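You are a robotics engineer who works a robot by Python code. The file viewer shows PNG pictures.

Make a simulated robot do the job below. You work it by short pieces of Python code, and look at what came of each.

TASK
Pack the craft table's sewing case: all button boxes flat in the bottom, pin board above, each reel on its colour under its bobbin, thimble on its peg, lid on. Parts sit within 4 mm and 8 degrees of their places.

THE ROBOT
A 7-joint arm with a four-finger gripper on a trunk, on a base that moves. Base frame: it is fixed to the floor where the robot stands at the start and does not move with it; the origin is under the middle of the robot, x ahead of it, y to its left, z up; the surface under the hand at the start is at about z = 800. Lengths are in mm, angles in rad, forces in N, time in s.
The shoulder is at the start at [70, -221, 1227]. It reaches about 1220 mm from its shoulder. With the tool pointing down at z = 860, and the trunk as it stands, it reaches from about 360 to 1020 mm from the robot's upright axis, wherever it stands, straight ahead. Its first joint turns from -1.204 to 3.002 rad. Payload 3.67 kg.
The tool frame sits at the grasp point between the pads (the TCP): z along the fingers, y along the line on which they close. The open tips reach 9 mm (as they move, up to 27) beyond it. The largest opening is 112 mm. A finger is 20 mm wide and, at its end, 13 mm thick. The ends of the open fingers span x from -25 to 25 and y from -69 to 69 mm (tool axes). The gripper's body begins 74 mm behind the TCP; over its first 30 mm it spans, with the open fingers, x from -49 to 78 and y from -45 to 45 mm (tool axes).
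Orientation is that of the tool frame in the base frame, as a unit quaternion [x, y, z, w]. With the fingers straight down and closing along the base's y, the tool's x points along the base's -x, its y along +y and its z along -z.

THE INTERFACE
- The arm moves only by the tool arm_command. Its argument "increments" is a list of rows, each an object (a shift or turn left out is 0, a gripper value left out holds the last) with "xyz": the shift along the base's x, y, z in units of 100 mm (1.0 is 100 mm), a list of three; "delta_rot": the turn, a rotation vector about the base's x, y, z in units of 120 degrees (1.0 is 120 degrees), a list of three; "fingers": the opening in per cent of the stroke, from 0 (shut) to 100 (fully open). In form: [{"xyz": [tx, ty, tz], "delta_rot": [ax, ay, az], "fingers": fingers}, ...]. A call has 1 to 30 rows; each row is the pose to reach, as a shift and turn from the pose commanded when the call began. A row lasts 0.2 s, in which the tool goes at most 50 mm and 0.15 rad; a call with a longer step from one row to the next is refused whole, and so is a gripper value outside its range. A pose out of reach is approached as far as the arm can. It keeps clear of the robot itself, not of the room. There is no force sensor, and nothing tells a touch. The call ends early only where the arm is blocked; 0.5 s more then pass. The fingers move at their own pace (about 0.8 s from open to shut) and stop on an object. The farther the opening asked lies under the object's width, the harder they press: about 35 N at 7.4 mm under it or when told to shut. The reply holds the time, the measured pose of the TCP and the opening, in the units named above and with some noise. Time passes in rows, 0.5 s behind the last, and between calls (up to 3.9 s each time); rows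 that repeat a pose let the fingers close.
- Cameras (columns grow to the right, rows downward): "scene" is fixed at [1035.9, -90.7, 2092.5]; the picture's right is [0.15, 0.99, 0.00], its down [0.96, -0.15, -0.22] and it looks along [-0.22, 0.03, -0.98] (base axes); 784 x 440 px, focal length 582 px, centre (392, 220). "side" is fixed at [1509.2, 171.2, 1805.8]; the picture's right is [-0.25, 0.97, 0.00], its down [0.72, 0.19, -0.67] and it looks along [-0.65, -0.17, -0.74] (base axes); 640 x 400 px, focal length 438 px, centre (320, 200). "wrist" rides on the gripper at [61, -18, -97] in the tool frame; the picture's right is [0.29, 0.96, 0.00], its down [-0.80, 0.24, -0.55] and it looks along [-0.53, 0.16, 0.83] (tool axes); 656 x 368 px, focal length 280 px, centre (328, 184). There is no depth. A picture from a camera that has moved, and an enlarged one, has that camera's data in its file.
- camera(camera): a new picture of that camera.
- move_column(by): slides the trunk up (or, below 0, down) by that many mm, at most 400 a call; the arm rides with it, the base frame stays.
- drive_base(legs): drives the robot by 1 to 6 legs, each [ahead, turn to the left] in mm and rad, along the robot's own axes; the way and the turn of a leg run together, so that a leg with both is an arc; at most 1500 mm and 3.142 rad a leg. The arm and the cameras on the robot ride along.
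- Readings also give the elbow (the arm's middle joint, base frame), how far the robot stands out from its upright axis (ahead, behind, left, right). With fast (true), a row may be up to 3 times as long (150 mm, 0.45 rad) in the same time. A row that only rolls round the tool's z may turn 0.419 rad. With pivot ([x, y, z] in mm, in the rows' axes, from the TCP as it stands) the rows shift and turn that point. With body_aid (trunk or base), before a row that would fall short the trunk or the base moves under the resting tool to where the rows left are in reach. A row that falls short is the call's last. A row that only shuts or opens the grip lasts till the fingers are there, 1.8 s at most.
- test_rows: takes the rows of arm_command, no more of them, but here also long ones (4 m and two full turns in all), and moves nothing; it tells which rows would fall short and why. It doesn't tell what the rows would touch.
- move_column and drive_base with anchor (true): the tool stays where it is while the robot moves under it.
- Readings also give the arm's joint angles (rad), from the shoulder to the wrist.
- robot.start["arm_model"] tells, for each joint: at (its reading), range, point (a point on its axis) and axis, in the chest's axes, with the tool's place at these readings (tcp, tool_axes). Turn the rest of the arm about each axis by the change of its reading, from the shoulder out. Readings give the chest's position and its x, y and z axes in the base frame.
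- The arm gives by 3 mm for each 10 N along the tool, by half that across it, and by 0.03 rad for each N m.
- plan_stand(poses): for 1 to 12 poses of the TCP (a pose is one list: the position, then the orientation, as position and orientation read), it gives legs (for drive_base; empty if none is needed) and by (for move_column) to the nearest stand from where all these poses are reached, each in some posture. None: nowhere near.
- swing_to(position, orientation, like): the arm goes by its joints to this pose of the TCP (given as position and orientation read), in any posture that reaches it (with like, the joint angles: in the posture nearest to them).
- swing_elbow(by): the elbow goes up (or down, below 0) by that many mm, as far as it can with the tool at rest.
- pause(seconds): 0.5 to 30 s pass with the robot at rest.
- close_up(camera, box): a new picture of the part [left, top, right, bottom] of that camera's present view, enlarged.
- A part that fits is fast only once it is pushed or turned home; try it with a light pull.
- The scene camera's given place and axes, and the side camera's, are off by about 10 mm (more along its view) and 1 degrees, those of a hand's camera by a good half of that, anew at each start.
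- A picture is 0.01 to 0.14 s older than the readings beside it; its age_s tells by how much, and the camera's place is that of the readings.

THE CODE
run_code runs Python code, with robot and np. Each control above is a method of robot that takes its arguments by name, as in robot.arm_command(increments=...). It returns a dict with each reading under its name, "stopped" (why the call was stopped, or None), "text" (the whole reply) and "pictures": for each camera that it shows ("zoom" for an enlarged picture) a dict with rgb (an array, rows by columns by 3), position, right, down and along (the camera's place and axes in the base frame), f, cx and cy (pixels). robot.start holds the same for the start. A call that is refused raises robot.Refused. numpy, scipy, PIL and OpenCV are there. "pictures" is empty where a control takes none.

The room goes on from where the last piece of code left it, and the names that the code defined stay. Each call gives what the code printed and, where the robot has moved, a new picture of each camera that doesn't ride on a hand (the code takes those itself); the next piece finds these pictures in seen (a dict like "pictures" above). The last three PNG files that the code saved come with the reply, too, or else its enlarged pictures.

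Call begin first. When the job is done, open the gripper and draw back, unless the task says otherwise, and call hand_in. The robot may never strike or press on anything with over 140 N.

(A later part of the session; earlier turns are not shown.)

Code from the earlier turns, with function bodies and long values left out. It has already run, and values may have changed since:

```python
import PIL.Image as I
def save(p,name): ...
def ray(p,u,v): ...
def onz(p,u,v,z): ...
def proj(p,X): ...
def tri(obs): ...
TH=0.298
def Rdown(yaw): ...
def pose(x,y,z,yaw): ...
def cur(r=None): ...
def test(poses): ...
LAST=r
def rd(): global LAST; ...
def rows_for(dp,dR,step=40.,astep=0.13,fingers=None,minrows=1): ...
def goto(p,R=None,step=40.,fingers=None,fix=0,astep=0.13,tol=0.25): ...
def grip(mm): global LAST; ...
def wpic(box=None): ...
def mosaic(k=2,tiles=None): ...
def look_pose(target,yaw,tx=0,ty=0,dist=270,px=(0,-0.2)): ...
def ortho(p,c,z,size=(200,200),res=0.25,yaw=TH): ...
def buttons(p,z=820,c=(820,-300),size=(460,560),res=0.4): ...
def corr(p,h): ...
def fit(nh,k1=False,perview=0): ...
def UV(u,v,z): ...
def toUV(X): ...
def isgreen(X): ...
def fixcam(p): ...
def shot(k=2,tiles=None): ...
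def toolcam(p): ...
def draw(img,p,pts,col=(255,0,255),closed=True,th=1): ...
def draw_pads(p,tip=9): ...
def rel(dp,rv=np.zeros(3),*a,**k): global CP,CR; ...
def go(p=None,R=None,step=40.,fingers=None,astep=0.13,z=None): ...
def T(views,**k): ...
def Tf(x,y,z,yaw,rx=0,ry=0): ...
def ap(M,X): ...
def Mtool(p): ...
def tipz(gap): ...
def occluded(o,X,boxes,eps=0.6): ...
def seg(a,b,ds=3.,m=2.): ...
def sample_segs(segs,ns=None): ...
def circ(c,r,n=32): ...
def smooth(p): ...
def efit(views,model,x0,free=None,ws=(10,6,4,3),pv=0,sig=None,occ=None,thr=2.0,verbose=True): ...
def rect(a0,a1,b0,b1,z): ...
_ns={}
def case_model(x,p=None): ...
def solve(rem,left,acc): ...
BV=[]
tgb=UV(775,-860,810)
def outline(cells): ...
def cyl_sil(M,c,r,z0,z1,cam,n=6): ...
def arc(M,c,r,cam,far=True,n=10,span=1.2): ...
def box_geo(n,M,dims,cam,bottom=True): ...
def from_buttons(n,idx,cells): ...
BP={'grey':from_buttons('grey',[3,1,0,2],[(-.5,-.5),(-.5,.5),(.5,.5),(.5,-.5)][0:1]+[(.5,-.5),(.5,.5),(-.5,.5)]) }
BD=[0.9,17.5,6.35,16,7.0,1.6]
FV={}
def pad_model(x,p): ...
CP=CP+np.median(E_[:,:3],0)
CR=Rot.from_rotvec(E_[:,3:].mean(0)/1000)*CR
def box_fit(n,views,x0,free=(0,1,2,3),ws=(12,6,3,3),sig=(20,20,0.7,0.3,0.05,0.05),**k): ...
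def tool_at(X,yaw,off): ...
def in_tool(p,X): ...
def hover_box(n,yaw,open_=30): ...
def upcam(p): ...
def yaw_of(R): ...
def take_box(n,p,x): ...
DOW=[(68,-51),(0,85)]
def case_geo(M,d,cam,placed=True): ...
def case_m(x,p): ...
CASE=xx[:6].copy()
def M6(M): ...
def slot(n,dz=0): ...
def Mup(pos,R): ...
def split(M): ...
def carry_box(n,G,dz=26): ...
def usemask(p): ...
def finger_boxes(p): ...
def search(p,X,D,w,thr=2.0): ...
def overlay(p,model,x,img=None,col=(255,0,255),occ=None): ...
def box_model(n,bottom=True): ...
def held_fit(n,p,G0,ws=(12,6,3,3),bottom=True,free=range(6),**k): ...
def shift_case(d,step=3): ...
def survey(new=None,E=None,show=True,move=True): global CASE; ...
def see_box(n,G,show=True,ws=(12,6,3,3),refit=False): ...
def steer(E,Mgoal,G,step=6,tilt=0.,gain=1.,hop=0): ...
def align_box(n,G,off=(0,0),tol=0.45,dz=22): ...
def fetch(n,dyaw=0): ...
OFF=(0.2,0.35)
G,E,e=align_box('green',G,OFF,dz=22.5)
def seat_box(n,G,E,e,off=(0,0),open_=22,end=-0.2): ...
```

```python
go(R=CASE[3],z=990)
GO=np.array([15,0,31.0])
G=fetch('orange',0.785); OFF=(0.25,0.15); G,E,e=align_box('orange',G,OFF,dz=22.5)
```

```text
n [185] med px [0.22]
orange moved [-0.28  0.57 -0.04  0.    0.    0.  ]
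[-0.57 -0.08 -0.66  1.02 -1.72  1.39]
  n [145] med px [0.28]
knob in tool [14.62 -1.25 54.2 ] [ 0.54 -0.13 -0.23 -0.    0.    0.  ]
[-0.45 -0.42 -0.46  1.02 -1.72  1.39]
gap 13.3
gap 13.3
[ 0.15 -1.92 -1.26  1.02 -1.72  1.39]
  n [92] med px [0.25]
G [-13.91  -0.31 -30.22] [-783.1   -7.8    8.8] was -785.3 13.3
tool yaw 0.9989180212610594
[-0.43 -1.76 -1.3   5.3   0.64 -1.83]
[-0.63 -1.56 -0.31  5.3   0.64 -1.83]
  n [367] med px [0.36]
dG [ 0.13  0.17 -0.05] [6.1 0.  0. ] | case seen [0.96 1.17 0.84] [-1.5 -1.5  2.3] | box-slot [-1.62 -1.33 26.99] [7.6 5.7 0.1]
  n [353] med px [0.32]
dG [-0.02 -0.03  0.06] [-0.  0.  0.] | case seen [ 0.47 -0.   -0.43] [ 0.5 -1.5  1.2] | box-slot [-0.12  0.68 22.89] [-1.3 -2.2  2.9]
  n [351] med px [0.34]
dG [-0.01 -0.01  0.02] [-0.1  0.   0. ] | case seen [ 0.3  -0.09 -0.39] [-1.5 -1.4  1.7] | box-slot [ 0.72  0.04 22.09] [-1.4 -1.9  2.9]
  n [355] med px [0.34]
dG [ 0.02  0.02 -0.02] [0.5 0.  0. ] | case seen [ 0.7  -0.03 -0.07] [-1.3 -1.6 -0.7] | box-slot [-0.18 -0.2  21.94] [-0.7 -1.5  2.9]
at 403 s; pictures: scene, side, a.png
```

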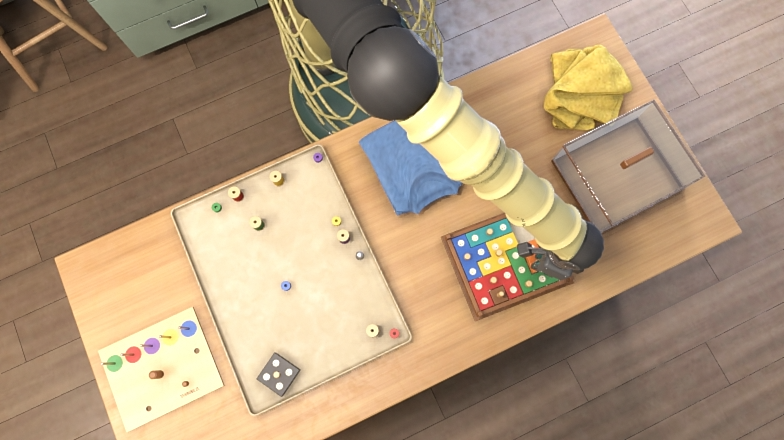

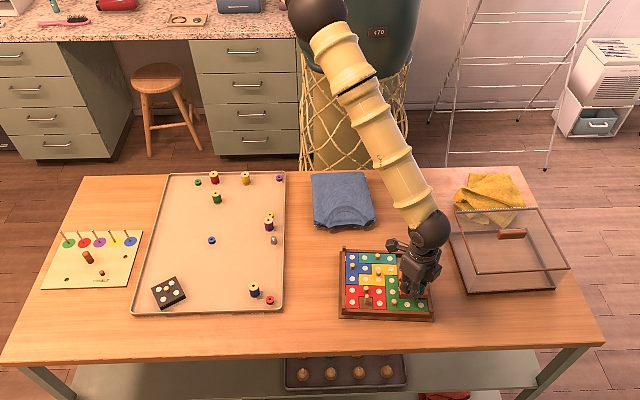

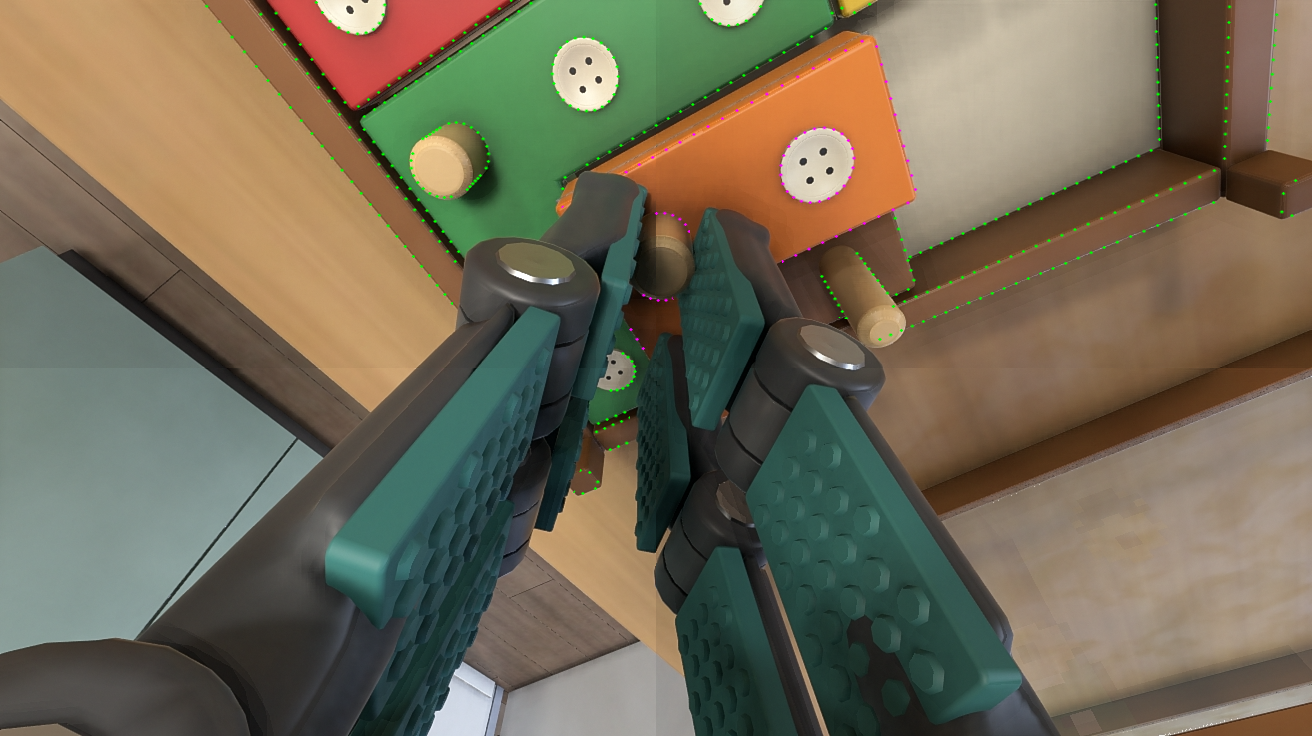

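```python
p,y=seat_box('orange',G,E,e,OFF,end=0.0)
```

```text
n [333] med px [0.32]
dG [-0.26 -0.41  0.49] [-7.8  0.   0. ] | case seen [ 0.26  1.18 -0.3 ] [-2.1  0.1  1.8] | box-slot [ 0.44 -0.57 13.96] [-8.3 -2.3  1.9]
  n [334] med px [0.38]
dG [-0.07 -0.08  0.04] [-1.8  0.   0. ] | case seen [ 0.89 -0.29 -0.03] [-1.9 -0.6  1.9] | box-slot [ 0.8  -0.38  3.12] [-9.4 -2.3  2.3]
  n [331] med px [0.36]
dG [-0.   -0.    0.01] [-1.3  0.   0. ] | case seen [ 0.25  0.28 -1.64] [-1.9 -1.8  1.1] | box-slot [1.39 0.19 0.56] [-2.  -2.1  2. ]
21.7
  n [1957] med px [0.24]
  n [1955] med px [0.2]
case [-0.3   1.82  0.09] [0.3 0.  1.3]
teal [-0.2   0.16] 1.5
blue [-0.34  0.68] -3.0
red [-0.21  0.02] -0.7
yellow [0.12 0.61] 4.3
green [0.18 0.18] -1.4
orange [1.1  0.27] -4.2
at 419 s; pictures: scene, side, a.png, b.png
```

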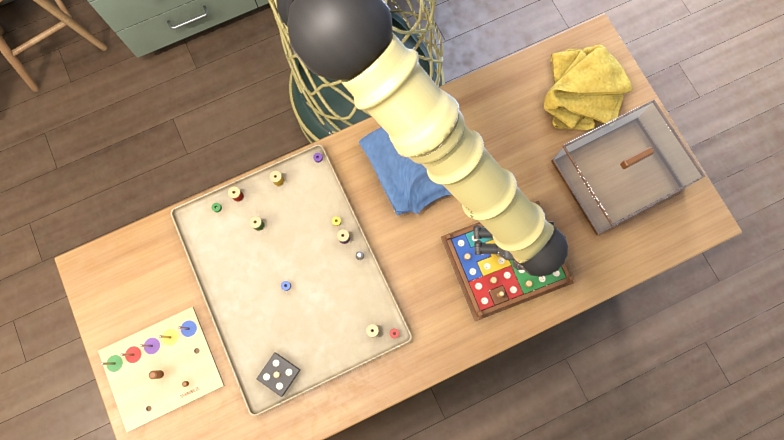

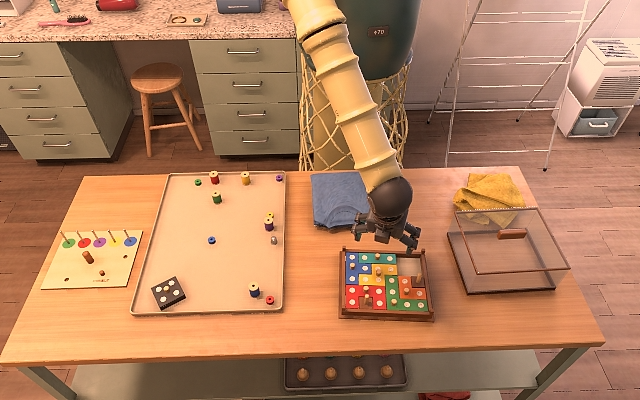

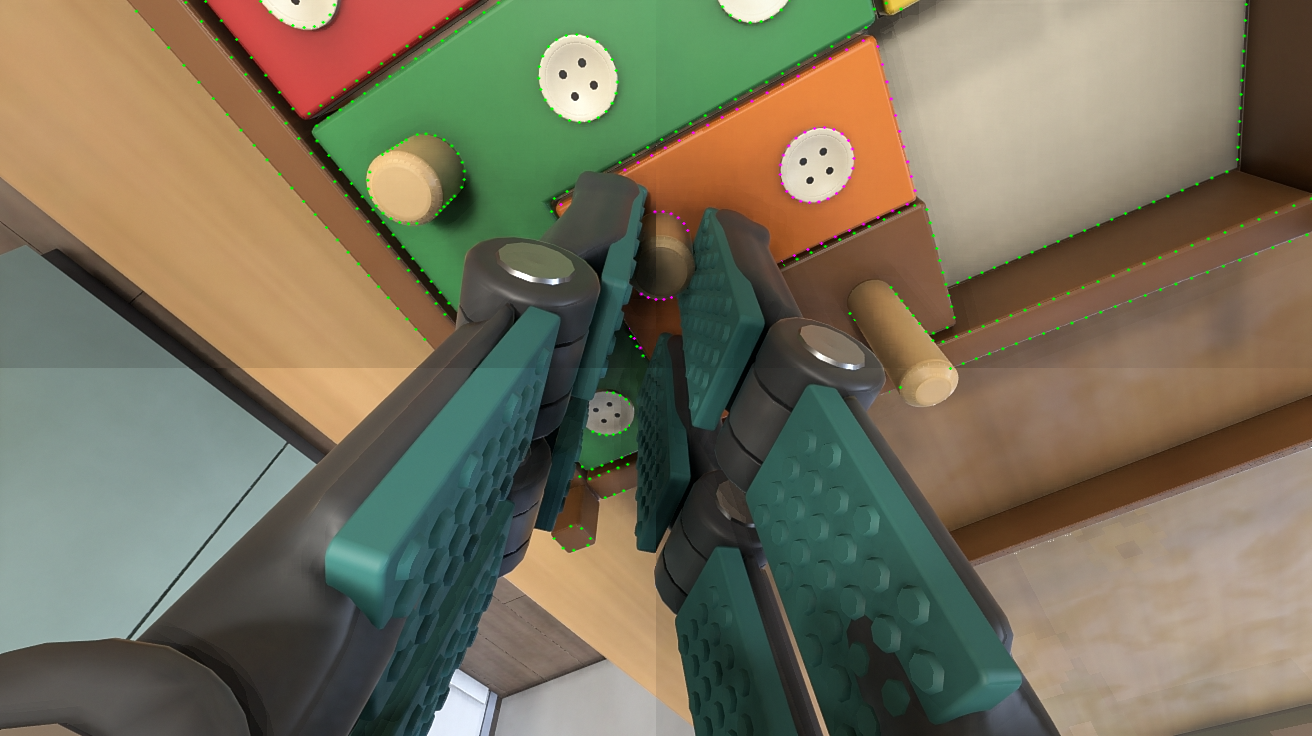

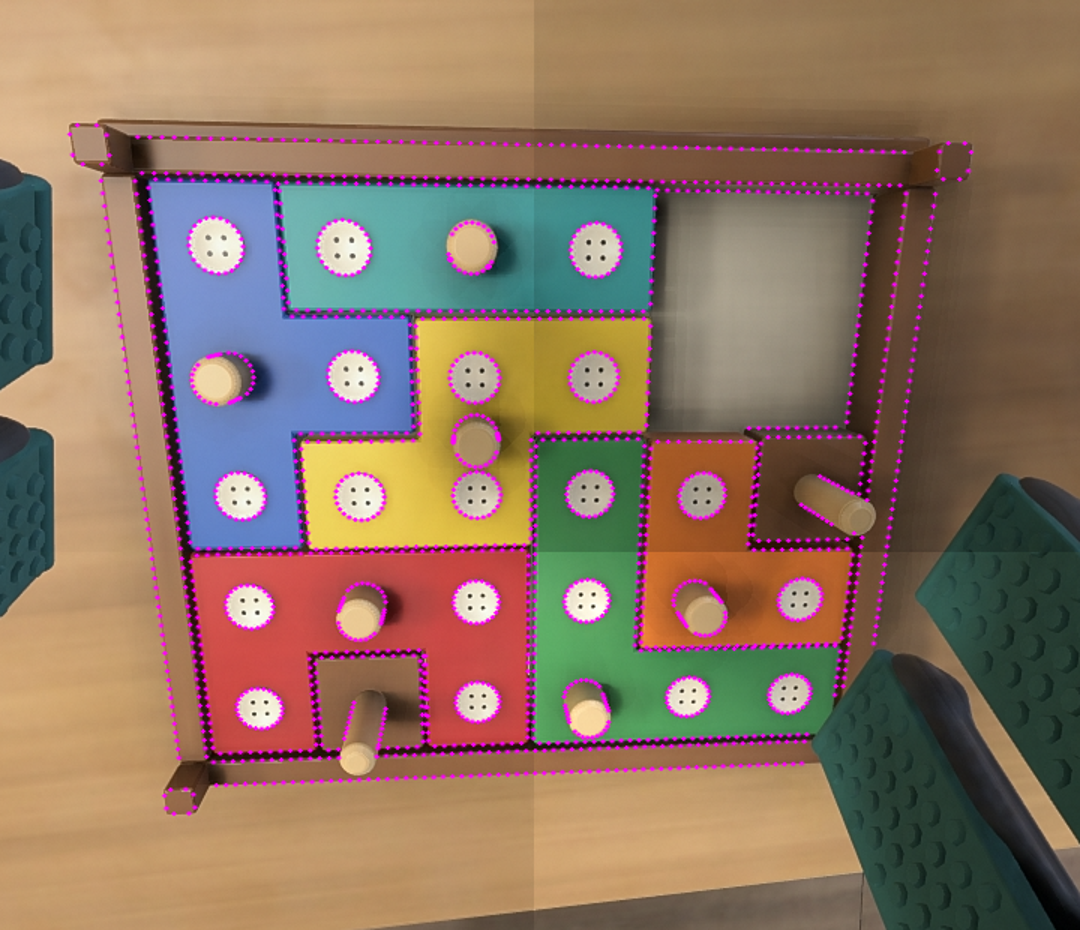

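```python
go(R=CASE[3],z=990)
BP['grey'][3]+=np.pi/2
G=fetch('grey',-0.7); OFF=(-0.05,0.3); G,E,e=align_box('grey',G,OFF,dz=22.5)
```

```text
n [221] med px [0.23]
grey moved [ 0.39 -0.71  1.05  0.    0.    0.  ]
[ 1.01  1.38 -0.95  3.85  2.27 -3.47]
  n [177] med px [0.38]
knob in tool [14.66 -0.58 55.03] [-1.25 -0.61 -1.12 -0.    0.    0.  ]
[-0.81  0.31 -0.51  3.85  2.27 -3.47]
gap 13.3
gap 13.3
[ 0.39 -0.59 -1.01  5.7   4.41 -3.47]
  n [134] med px [0.37]
G [-15.17  -0.43 -30.6 ] [696.9  18.  -34.8] was 701.2 13.3
tool yaw -0.48105250793679016
[ 0.73  0.9  -1.2   4.59 -3.28  4.58]
[ 0.83 -0.1  -0.9   0.14 -4.25  0.31]
  n [708] med px [0.33]
dG [-0.03 -0.08  0.07] [-3.9  0.   0. ] | case seen [ 0.07  0.4  -0.12] [0.1 1.9 0.3] | box-slot [-0.34 -1.84 26.97] [-1.7 -0.1 -4.5]
  n [718] med px [0.32]
dG [-0.28  0.1   0.57] [3.6 0.  0. ] | case seen [-0.37  0.84  0.15] [0.7 1.7 1.3] | box-slot [-0.72  1.06 23.51] [ 2.9 -3.   0.3]
  n [789] med px [0.35]
dG [-0.    0.01  0.02] [-0.4  0.   0. ] | case seen [ 0.11  1.42 -0.46] [ 1.3  1.5 -0.5] | box-slot [-0.04  0.12 22.02] [ 1.  -3.3  1.1]
at 452 s; pictures: scene, side, a.png
```

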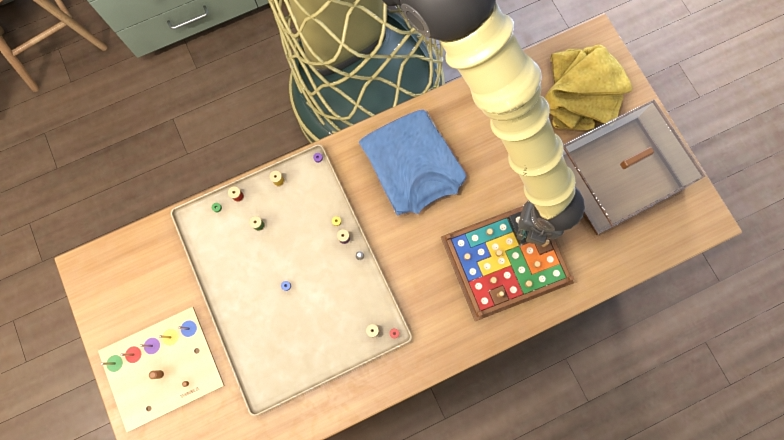

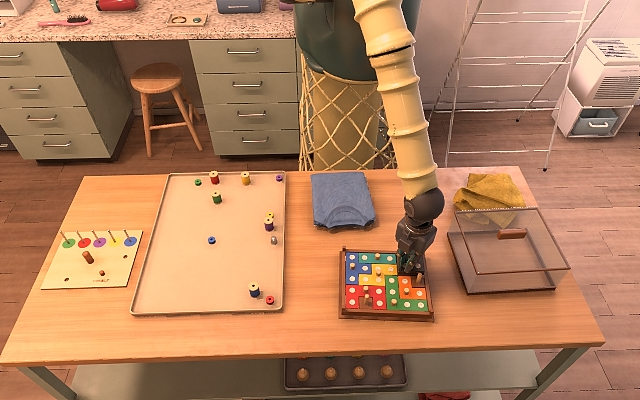

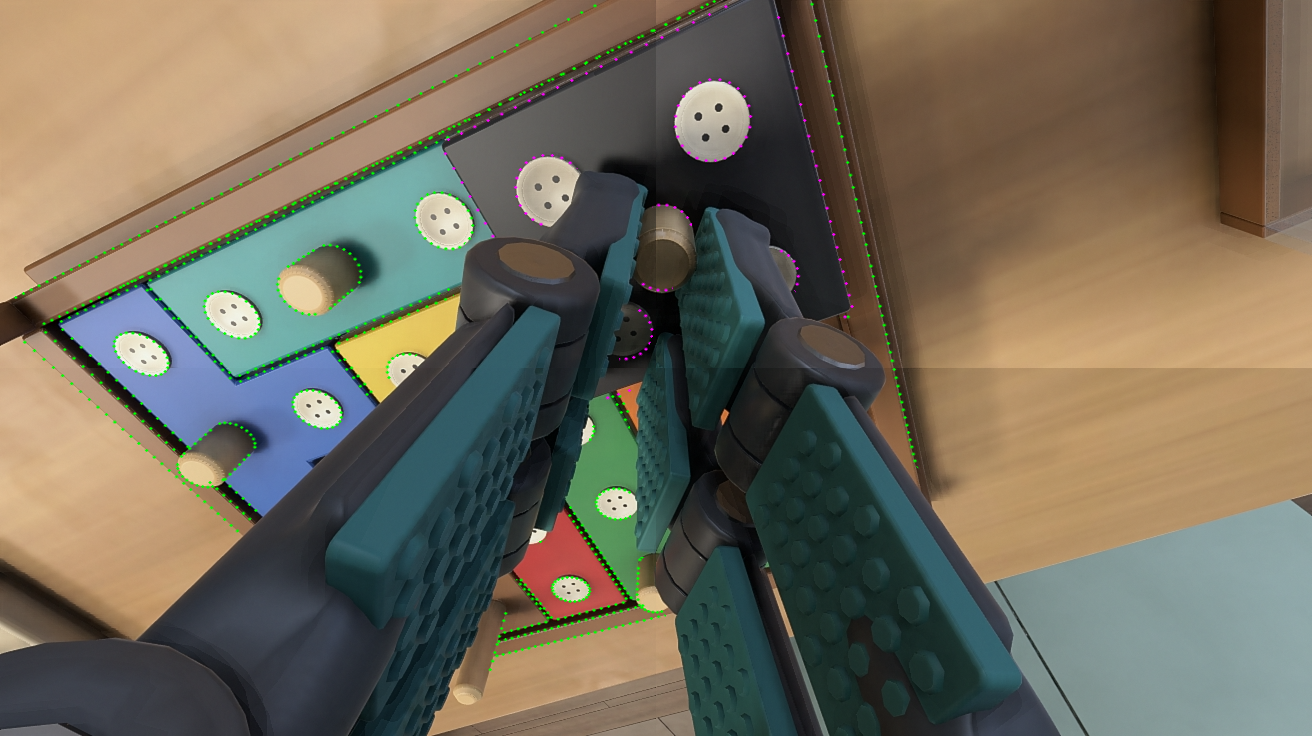

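```python
p=shot(2)
for g0 in (G,np.r_[G[:4],-0.005,0.008]):
    G2,t=held_fit('grey',p,g0,ws=(8,5,3,3),bottom=False); print(G2[:3],np.round(G2[3:]*1000,1))
I.fromarray(overlay(t,box_model('grey',False),list(G2)+BD)[:450,400:900]).resize((1000,900)).save('a.png')
```

```text
n [117] med px [0.31]
[-15.45  -0.46 -30.25] [699.5  14.1  13.9]
  n [117] med px [0.33]
[-15.46  -0.46 -30.29] [699.7  11.5  15.3]
at 452 s; pictures: a.png
```

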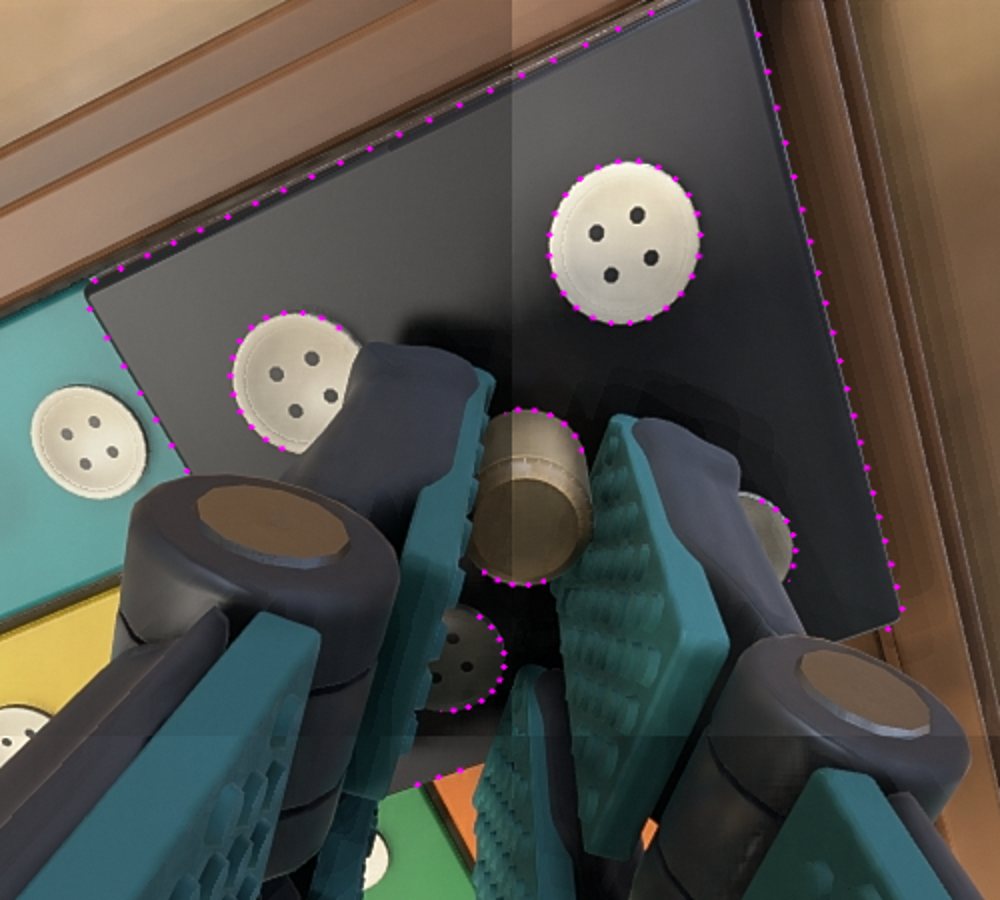

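```python
G=np.r_[G2[:4],0.003,0.011]
G,E,e=see_box('grey',G)
steer(E,Tf(OFF[0],OFF[1],0,0)@slot('grey',26),G,tilt=1,hop=10,step=4)
G,E,e=align_box('grey',G,OFF,dz=22.5)
```

```text
n [787] med px [0.35]
dG [-0.02  0.04 -0.11] [-0.3  0.   0. ] | case seen [ 0.11  1.42 -0.47] [ 1.3  1.4 -0.5] | box-slot [-0.07  0.11 21.58] [ 3.9 14.6 45.9]
  n [708] med px [0.32]
dG [ 0.01 -0.    0.02] [-0.9  0.   0. ] | case seen [-0.08  0.59 -1.02] [-0.3 -0.4  2. ] | box-slot [-0.27  0.88 25.76] [-2.3  1.9  5.2]
  n [712] med px [0.31]
dG [ 0.   -0.01  0.  ] [-0.7  0.   0. ] | case seen [ 0.02 -0.29 -0.97] [-0.2  2.3  1.6] | box-slot [-0.22 -0.47 22.61] [-3.  -1.  -2.8]
  n [713] med px [0.31]
dG [-0.    0.01 -0.03] [-0.3  0.   0. ] | case seen [-0.21 -0.3  -0.64] [-0.8  1.7  3.2] | box-slot [ 0.09  0.32 22.11] [-3.3 -1.1 -2.8]
at 463 s; pictures: scene, side, a.png
```

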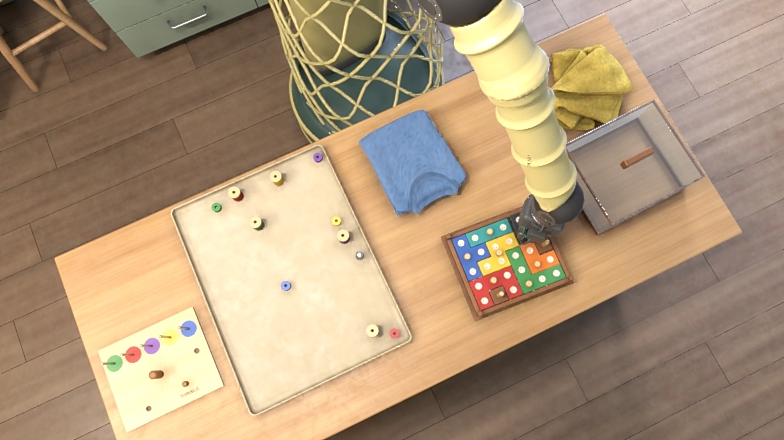

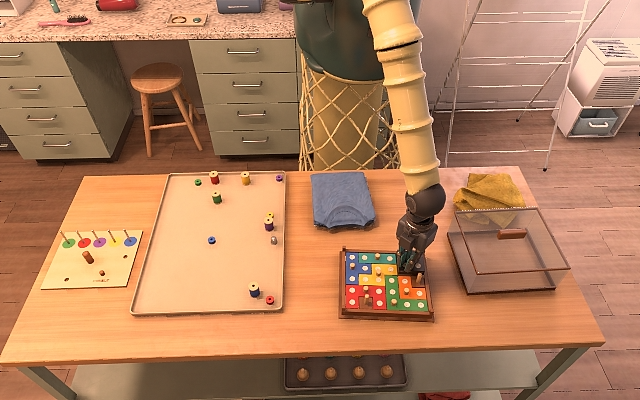

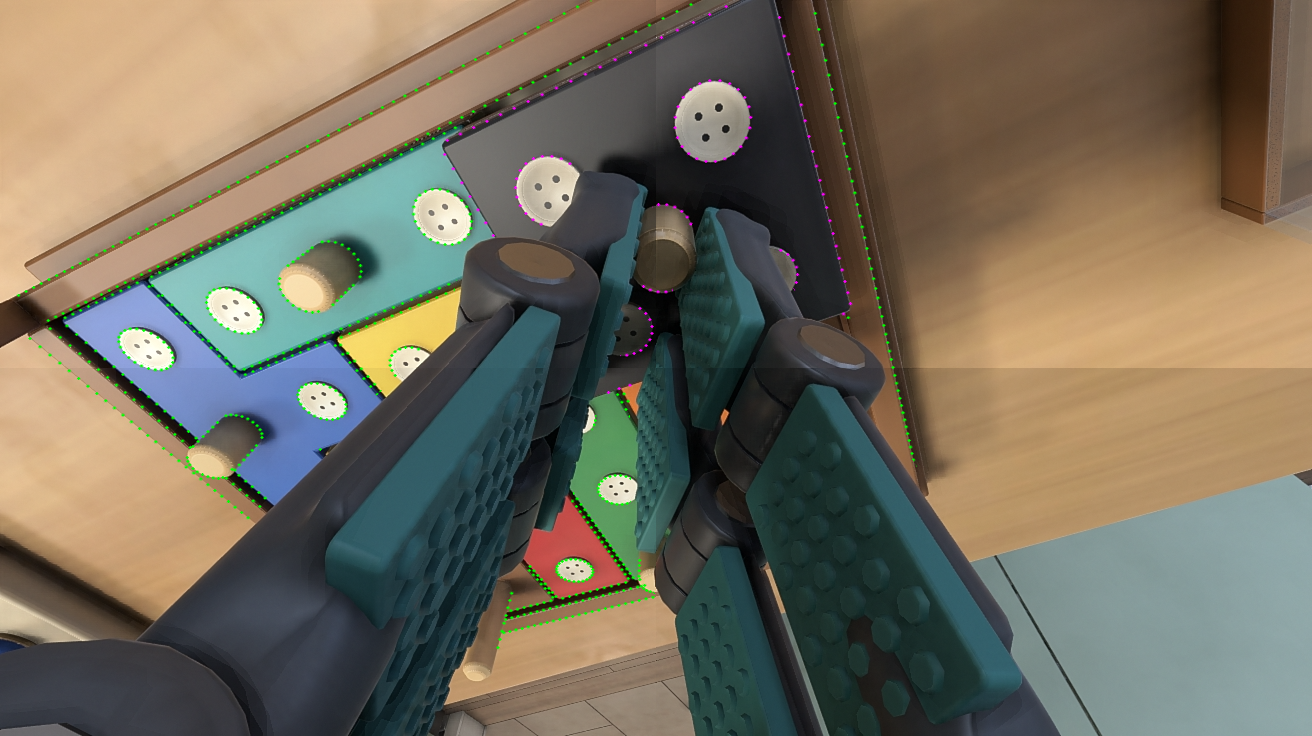

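```python
p,y=seat_box('grey',G,E,e,OFF,end=0.0)
PSV=p
```

```text
n [728] med px [0.33]
dG [-0.   -0.01  0.01] [-0.3  0.   0. ] | case seen [ 0.1   1.   -0.35] [-0.8  0.8  2.1] | box-slot [ 0.32  1.09 13.59] [ 4.8 -0.5 -2.2]
  n [762] med px [0.39]
dG [ 0.24  0.08 -0.71] [1.1 0.  0. ] | case seen [-0.84  1.54 -1.72] [-1.   0.6  0.6] | box-slot [ 0.18 -0.45  2.2 ] [ 7.   0.6 -2.2]
  n [761] med px [0.39]
dG [-0.02 -0.04  0.13] [-1.8  0.   0. ] | case seen [-0.29  0.43 -1.18] [-2.2  1.   0.2] | box-slot [0.09 0.89 0.37] [-4.3  0.6 -1.2]
21.7
  n [2114] med px [0.21]
  n [2115] med px [0.2]
case [ 0.42  0.51 -0.18] [-0.4  1.7  0.8]
teal [-0.19  0.14] 1.7
blue [-0.33  0.69] -3.4
red [-0.21  0.02] -1.0
yellow [0.13 0.59] 3.6
green [0.22 0.18] -2.0
orange [1.16 0.31] -2.9
grey [0.1  1.04] -5.6
at 477 s; pictures: scene, side, a.png, b.png
```

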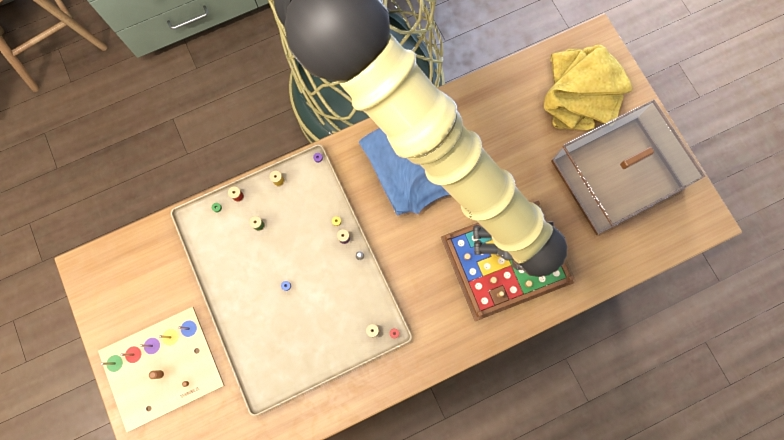

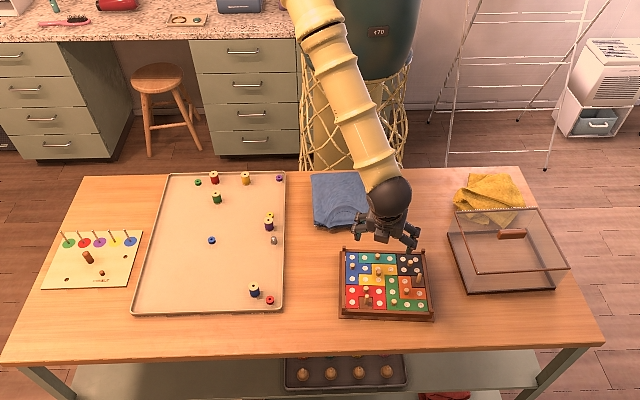

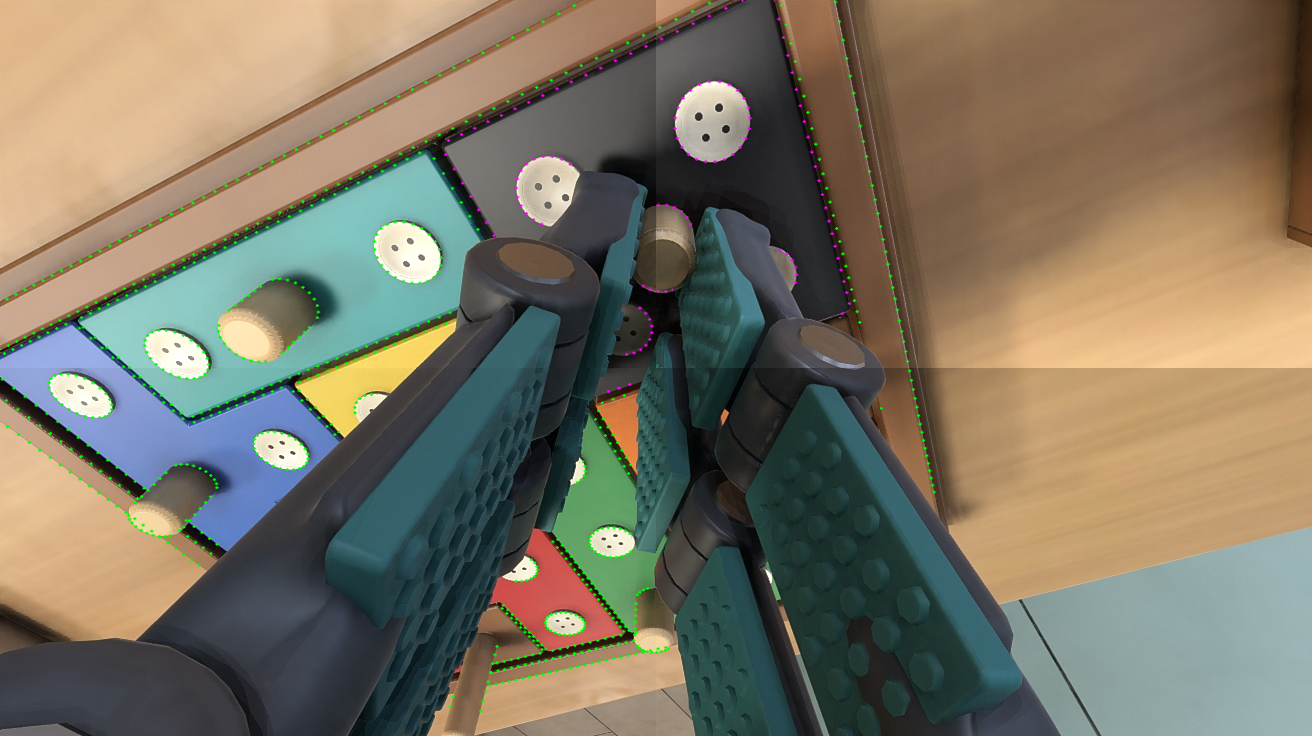

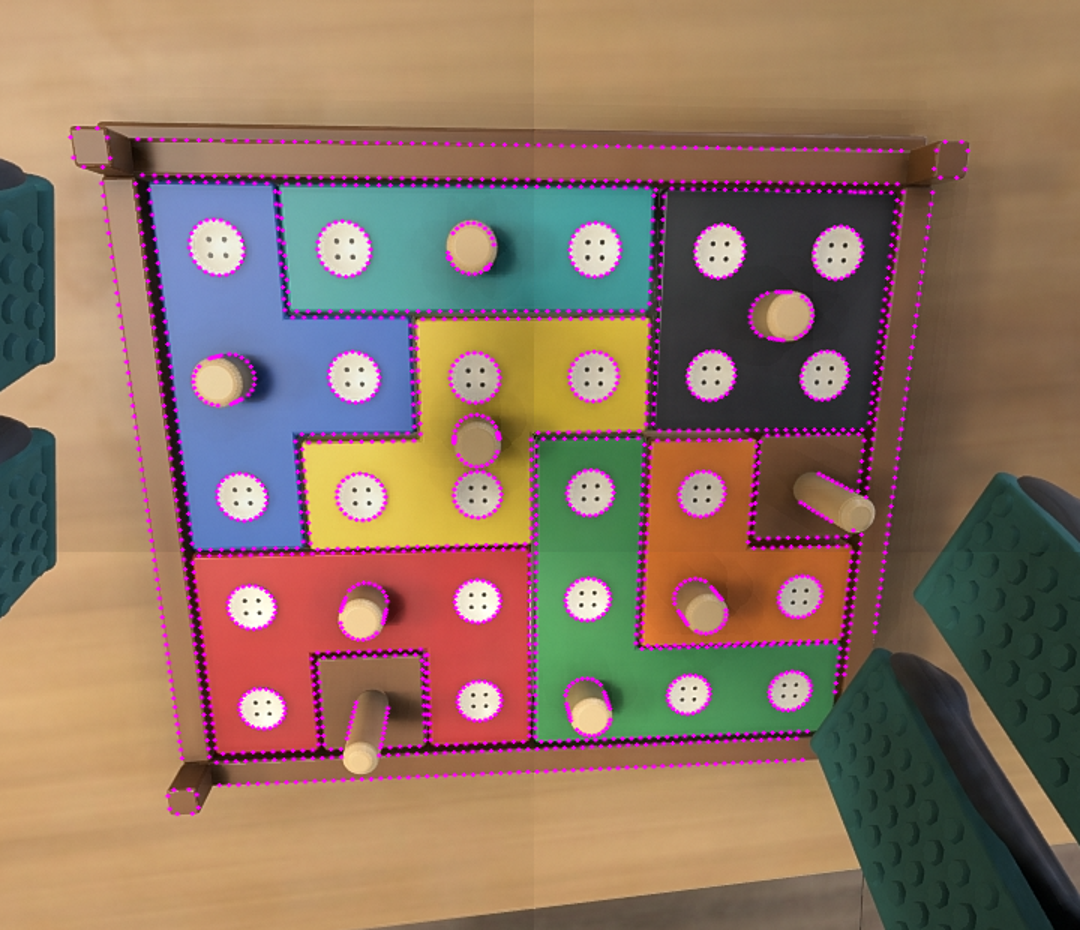

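```python
go(R=CASE[3],z=1020)
for yaw,tx,ty,dist,px in [(TH+1.2,0,0.1,290,(0,-0.15)),(TH,0,0.0,300,(0,-0.15))]:
    p,R=look_pose(tgb,yaw,tx,ty,dist,px); print(toUV(p))
    assert p[2]>935
    go([p[0],p[1],1020],R); print(go(p,R),LAST['joint angles']); BV.append(shot(2))
BDn='A Bh th rh pa pp rdisc rp hp ha hb_ rH hH ta tb rT hT'.split()
def board_geo(M,d,cam,bottom=True,skip=()):
    A,Bh,th,rh,pa,pp,rdisc,rp,hp,ha,hb_,rH,hH,ta,tb,rT,hT=d
    S=rect(-A,A,-Bh,Bh,0)+(rect(-A,A,-Bh,Bh,-th) if bottom else [])
    X,D,_ns['board',bottom]=sample_segs(S,_ns.get(('board',bottom))); F=[(X,D)]; B=[(M,[-A,-Bh,-th],[A,Bh,0])]
    for a,b in DOW: F.append(circ((a,b,0),rh,24))
    for k in range(5):
        c=(pa,(k-2)*pp)
        if k in skip: continue
        F+=[circ((*c,0),rdisc,36),cyl_sil(M,c,rp,4,hp-4,cam,8),arc(M,(*c,hp-0.8),rp-0.5,cam,True,4,0.7)]
        B.append((M,[c[0]-rp*.68,c[1]-rp*.68,0],[c[0]+rp*.68,c[1]+rp*.68,hp-2]))
    for c,r,h in (((ha,hb_),rH,hH),((ta,tb),rT,hT)):
        F+=[cyl_sil(M,c,r,1,h-3,cam,8),arc(M,(*c,0),r,cam,False),arc(M,(*c,h-0.8),r-0.8,cam,True)]
        B.append((M,[c[0]-r*.68,c[1]-r*.68,0],[c[0]+r*.68,c[1]+r*.68,h-2]))
    return ap(M,np.vstack([f[0] for f in F])),np.vstack([f[1] for f in F])@M[:3,:3].T,B
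def board_m(x,p): return board_geo(Tf(*x[:6]),x[6:],p['position'])
c=UV(761.6,-864.3,804.8)
xb=list(c)+[TH,0,0]+[94,111,6,6,-52.3,43,17.5,2.5,55.5,11,-5,9,38,54.3,40,6,12]
xb,BVc,H=efit(BV,board_m,xb,[0,1,2,3]+list(range(6,23)),ws=(8,5,3,3),pv=0.3,sig=[3,3,3,.05,1,1]+[2]*17)
print(toUV(xb[:3]),xb[3]-TH,dict(zip(BDn,np.round(xb[6:],2).tolist()))); print(H)
I.fromarray(overlay(BVc[2],board_m,xb)).save('a.png');I.fromarray(overlay(BVc[3],board_m,xb)).save('b.png')
```

```text
[ 776.93 -903.82  980.37]
[ 1.15 -0.73 -0.87  1.04  4.98  3.12] [2.423, 1.11, -0.01, 1.225, -1.031, -1.044, -1.37]
[ 713.98 -878.9   984.57]
[-0.17 -0.36  1.33  3.96  0.59 -4.87] [2.681, 1.061, -0.353, 1.415, -0.845, -0.904, -0.244]
  n [741, 718, 616, 687] med px [0.09, 0.13, 0.09, 0.08]
[ 761.24 -864.54  805.42] 0.00020375431644731323 {'A': 93.52, 'Bh': 110.59, 'th': 0.86, 'rh': 5.82, 'pa': -52.09, 'pp': 43.09, 'rdisc': 17.89, 'rp': 2.69, 'hp': 56.32, 'ha': 12.05, 'hb_': -5.03, 'rH': 8.87, 'hH': 39.5, 'ta': 55.11, 'tb': 40.04, 'rT': 5.87, 'hT': 13.18}
[[-0.58 -0.9  -0.03 -0.2  -0.24  0.13]
 [-0.08 -0.12 -0.96 -0.45  0.05 -0.47]
 [-0.98  0.89  0.26 -1.41 -0.93  0.37]
 [-0.91 -0.4   0.4   1.12  0.02  0.19]]
at 494 s; pictures: scene, side, a.png, b.png
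```

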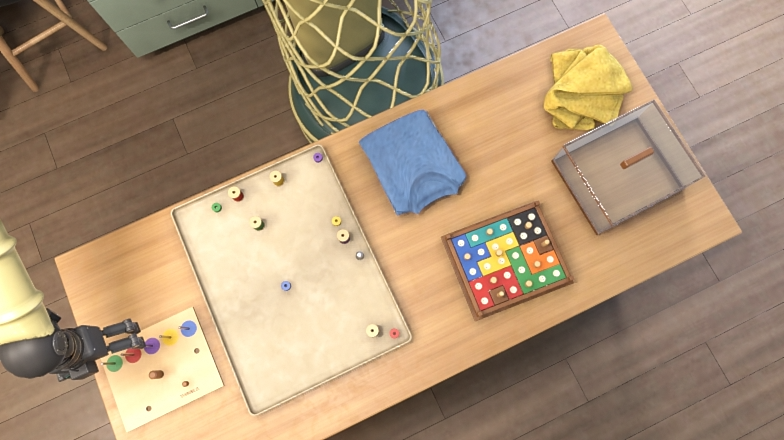

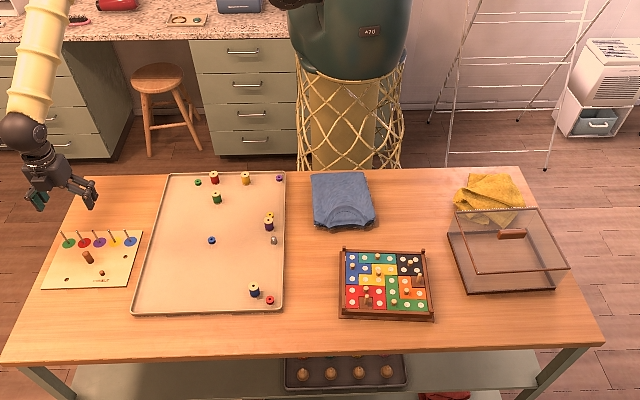

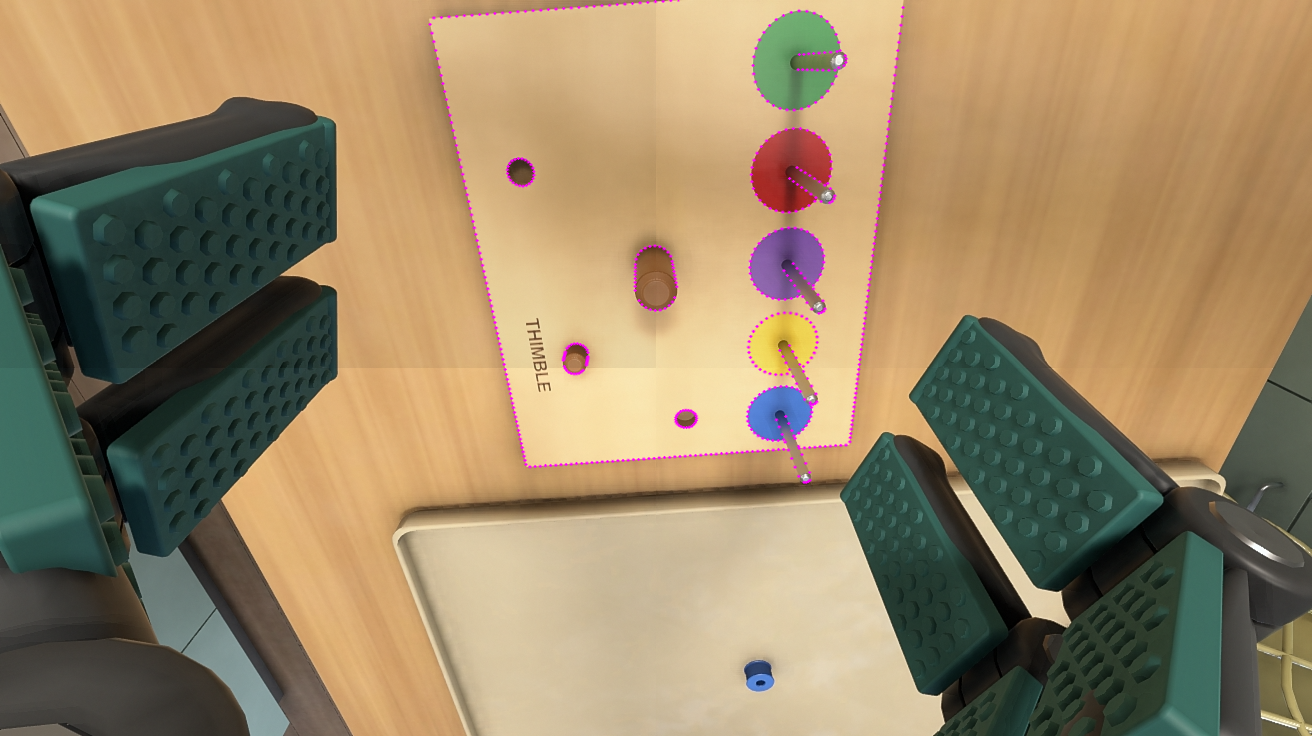

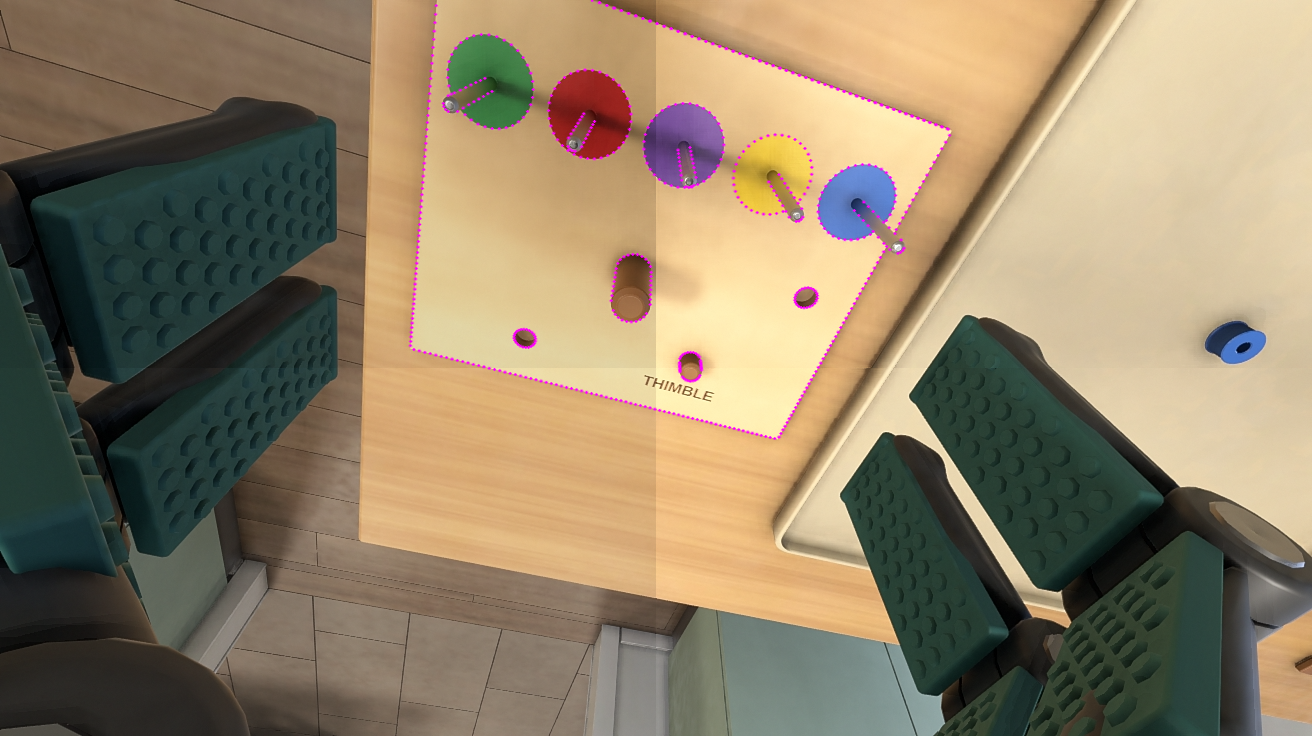

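```python
xb[8]=6.0; BDv=list(xb[6:]); BOARD=xb[:6].copy(); HA=np.array([xb[15],xb[16],0])
t=upcam(FV[20])
for xo in (0,15):
  for d in range(-180,-110,10):
    M=Tf(-xo,0,-33,-np.radians(d))@Tf(*(-HA),0)
    print(xo,d,np.round(proj(t,ap(M,[[68,-51,0],[0,85,0]])).ravel()))
```

```text
0 -180 [962. 104. 225. 227.]
0 -170 [975. 165. 212. 152.]
0 -160 [975. 223. 214.  71.]
0 -150 [966. 278. 233. -15.]
0 -140 [948. 327. 273. -99.]
0 -130 [ 923.  370.  336. -177.]
0 -120 [ 893.  408.  419. -242.]
15 -180 [1012.   14.  217.  157.]
15 -170 [1023.   85.  202.   71.]
15 -160 [1021.  153.  203.  -24.]
15 -150 [1008.  215.  224. -125.]
15 -140 [ 987.  271.  267. -226.]
15 -130 [ 958.  320.  335. -320.]
15 -120 [ 925.  362.  428. -399.]
at 494 s; pictures: none, as the robot has not moved
```

```python
DY=np.radians(-165); hw=ap(Tf(*BOARD),HA); hc=ap(Tf(*CASE),HA)
print(test([(hw[0],hw[1],990,TH-1.4),(hw[0],hw[1],990,TH+DY),(hw[0],hw[1],838,TH+DY),(hw[0],hw[1],960,TH+DY),(hc[0],hc[1],960,CASE[3]+DY),(hc[0],hc[1],880,CASE[3]+DY)]))
go([hw[0],hw[1],990],TH+DY,fingers=32); print(go(z=900,step=15),LAST['joint angles'])
def board_fit(p,x0,ws=(12,6,3,3),sig=(3,3,1.5,.02,.004,.004),skip=(),occ=None,free=range(6)):
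    x,_,_=efit([p],lambda x,p: board_geo(Tf(*x),BDv,p['position'],False,skip),list(x0),free,ws=ws,sig=list(sig),occ=occ); return x
def bm(skip=()): return lambda x,p: board_geo(Tf(*x[:6]),BDv,p['position'],False,skip)
p=shot(2); x=board_fit(p,BOARD); print(x-BOARD, in_tool(p,ap(Tf(*x),HA)))
I.fromarray(overlay(p,bm(),x)).save('a.png')
```

```text
every row is in reach
[-0.72  0.1   0.9   2.74  4.95 -2.93] [2.079, 0.75, -0.454, 1.173, 0.115, -0.764, 2.077]
  n [298] med px [0.18]
[-0.55 -0.27  2.02  0.    0.    0.  ] [ 0.25  0.62 94.31]
at 504 s; pictures: scene, side, a.png
```

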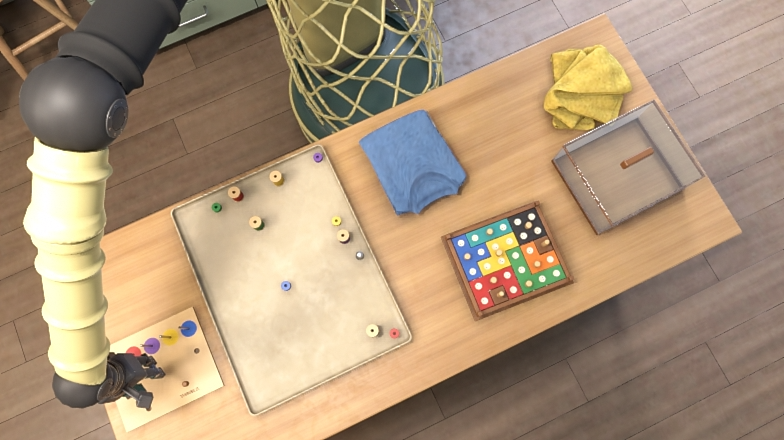

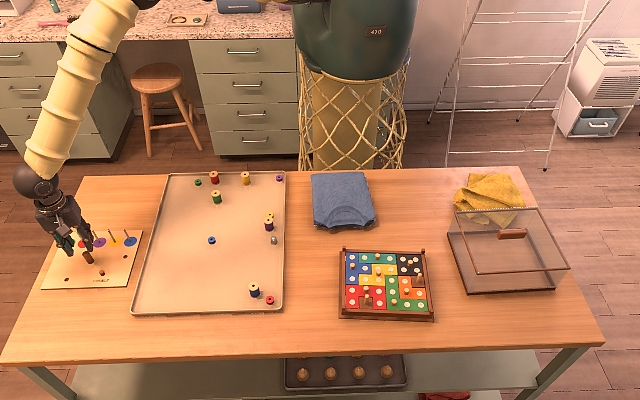

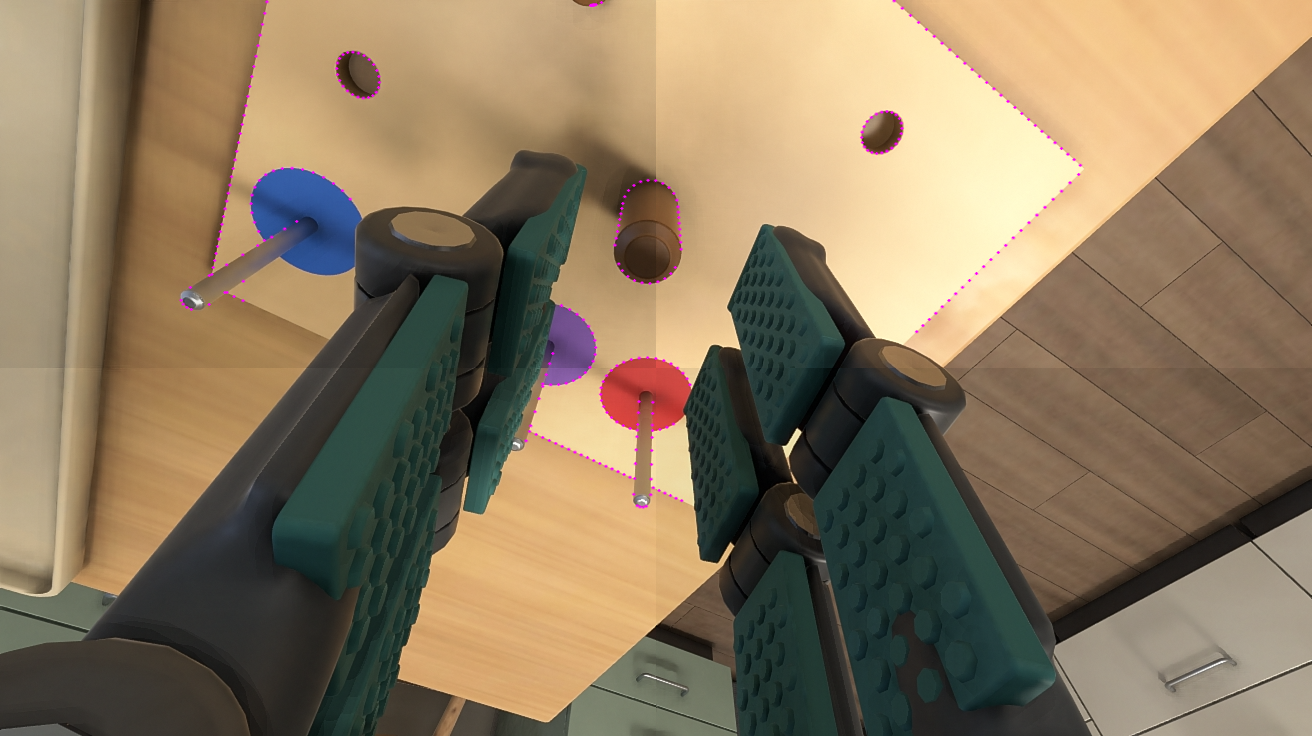

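```python
k=in_tool(p,ap(Tf(*x),HA)); go(CP+CR.apply(k-[0,0,42]),step=10)
p=shot(2); x=board_fit(p,x); k=in_tool(p,ap(Tf(*x),HA)); print(k)
go(CP+CR.apply(k-[0,0,33]),step=4)
p=shot(2); x=board_fit(p,x); GB0=M6(np.linalg.inv(Mup(p['tcp'],p['Rt']))@Tf(*x)); print('before',GB0[:3],np.round(GB0[3:]*1000,1))
print(grip(6)); rd(); print(LAST['finger_gap'])
print(go(CP+[0,0,10],step=3))
p=shot(2); t=upcam(p); GB=board_fit(t,GB0,sig=(3,3,3,.1,.1,.1),ws=(16,8,4,3)); print('held',GB[:3],np.round(GB[3:]*1000,1),LAST['finger_gap'])
I.fromarray(overlay(t,bm(),GB)).save('a.png')
save(robot.close_up(camera='side',box=[30,205,150,300])['pictures']['zoom'],'b.png')
```

```text
n [294] med px [0.37]
[ 0.03 -1.06 40.6 ]
  n [294] med px [0.37]
before [ 10.21  -7.13 -33.82] [2883.1    2.4    2.2]
14.8
14.8
[ 0.68 -1.53 -1.08 -0.55  1.92 -2.38]
  n [276] med px [0.3]
held [ 10.44  -8.2  -33.63] [2877.3    4.     2.9] 14.8
at 514 s; pictures: scene, side, a.png, b.png
```

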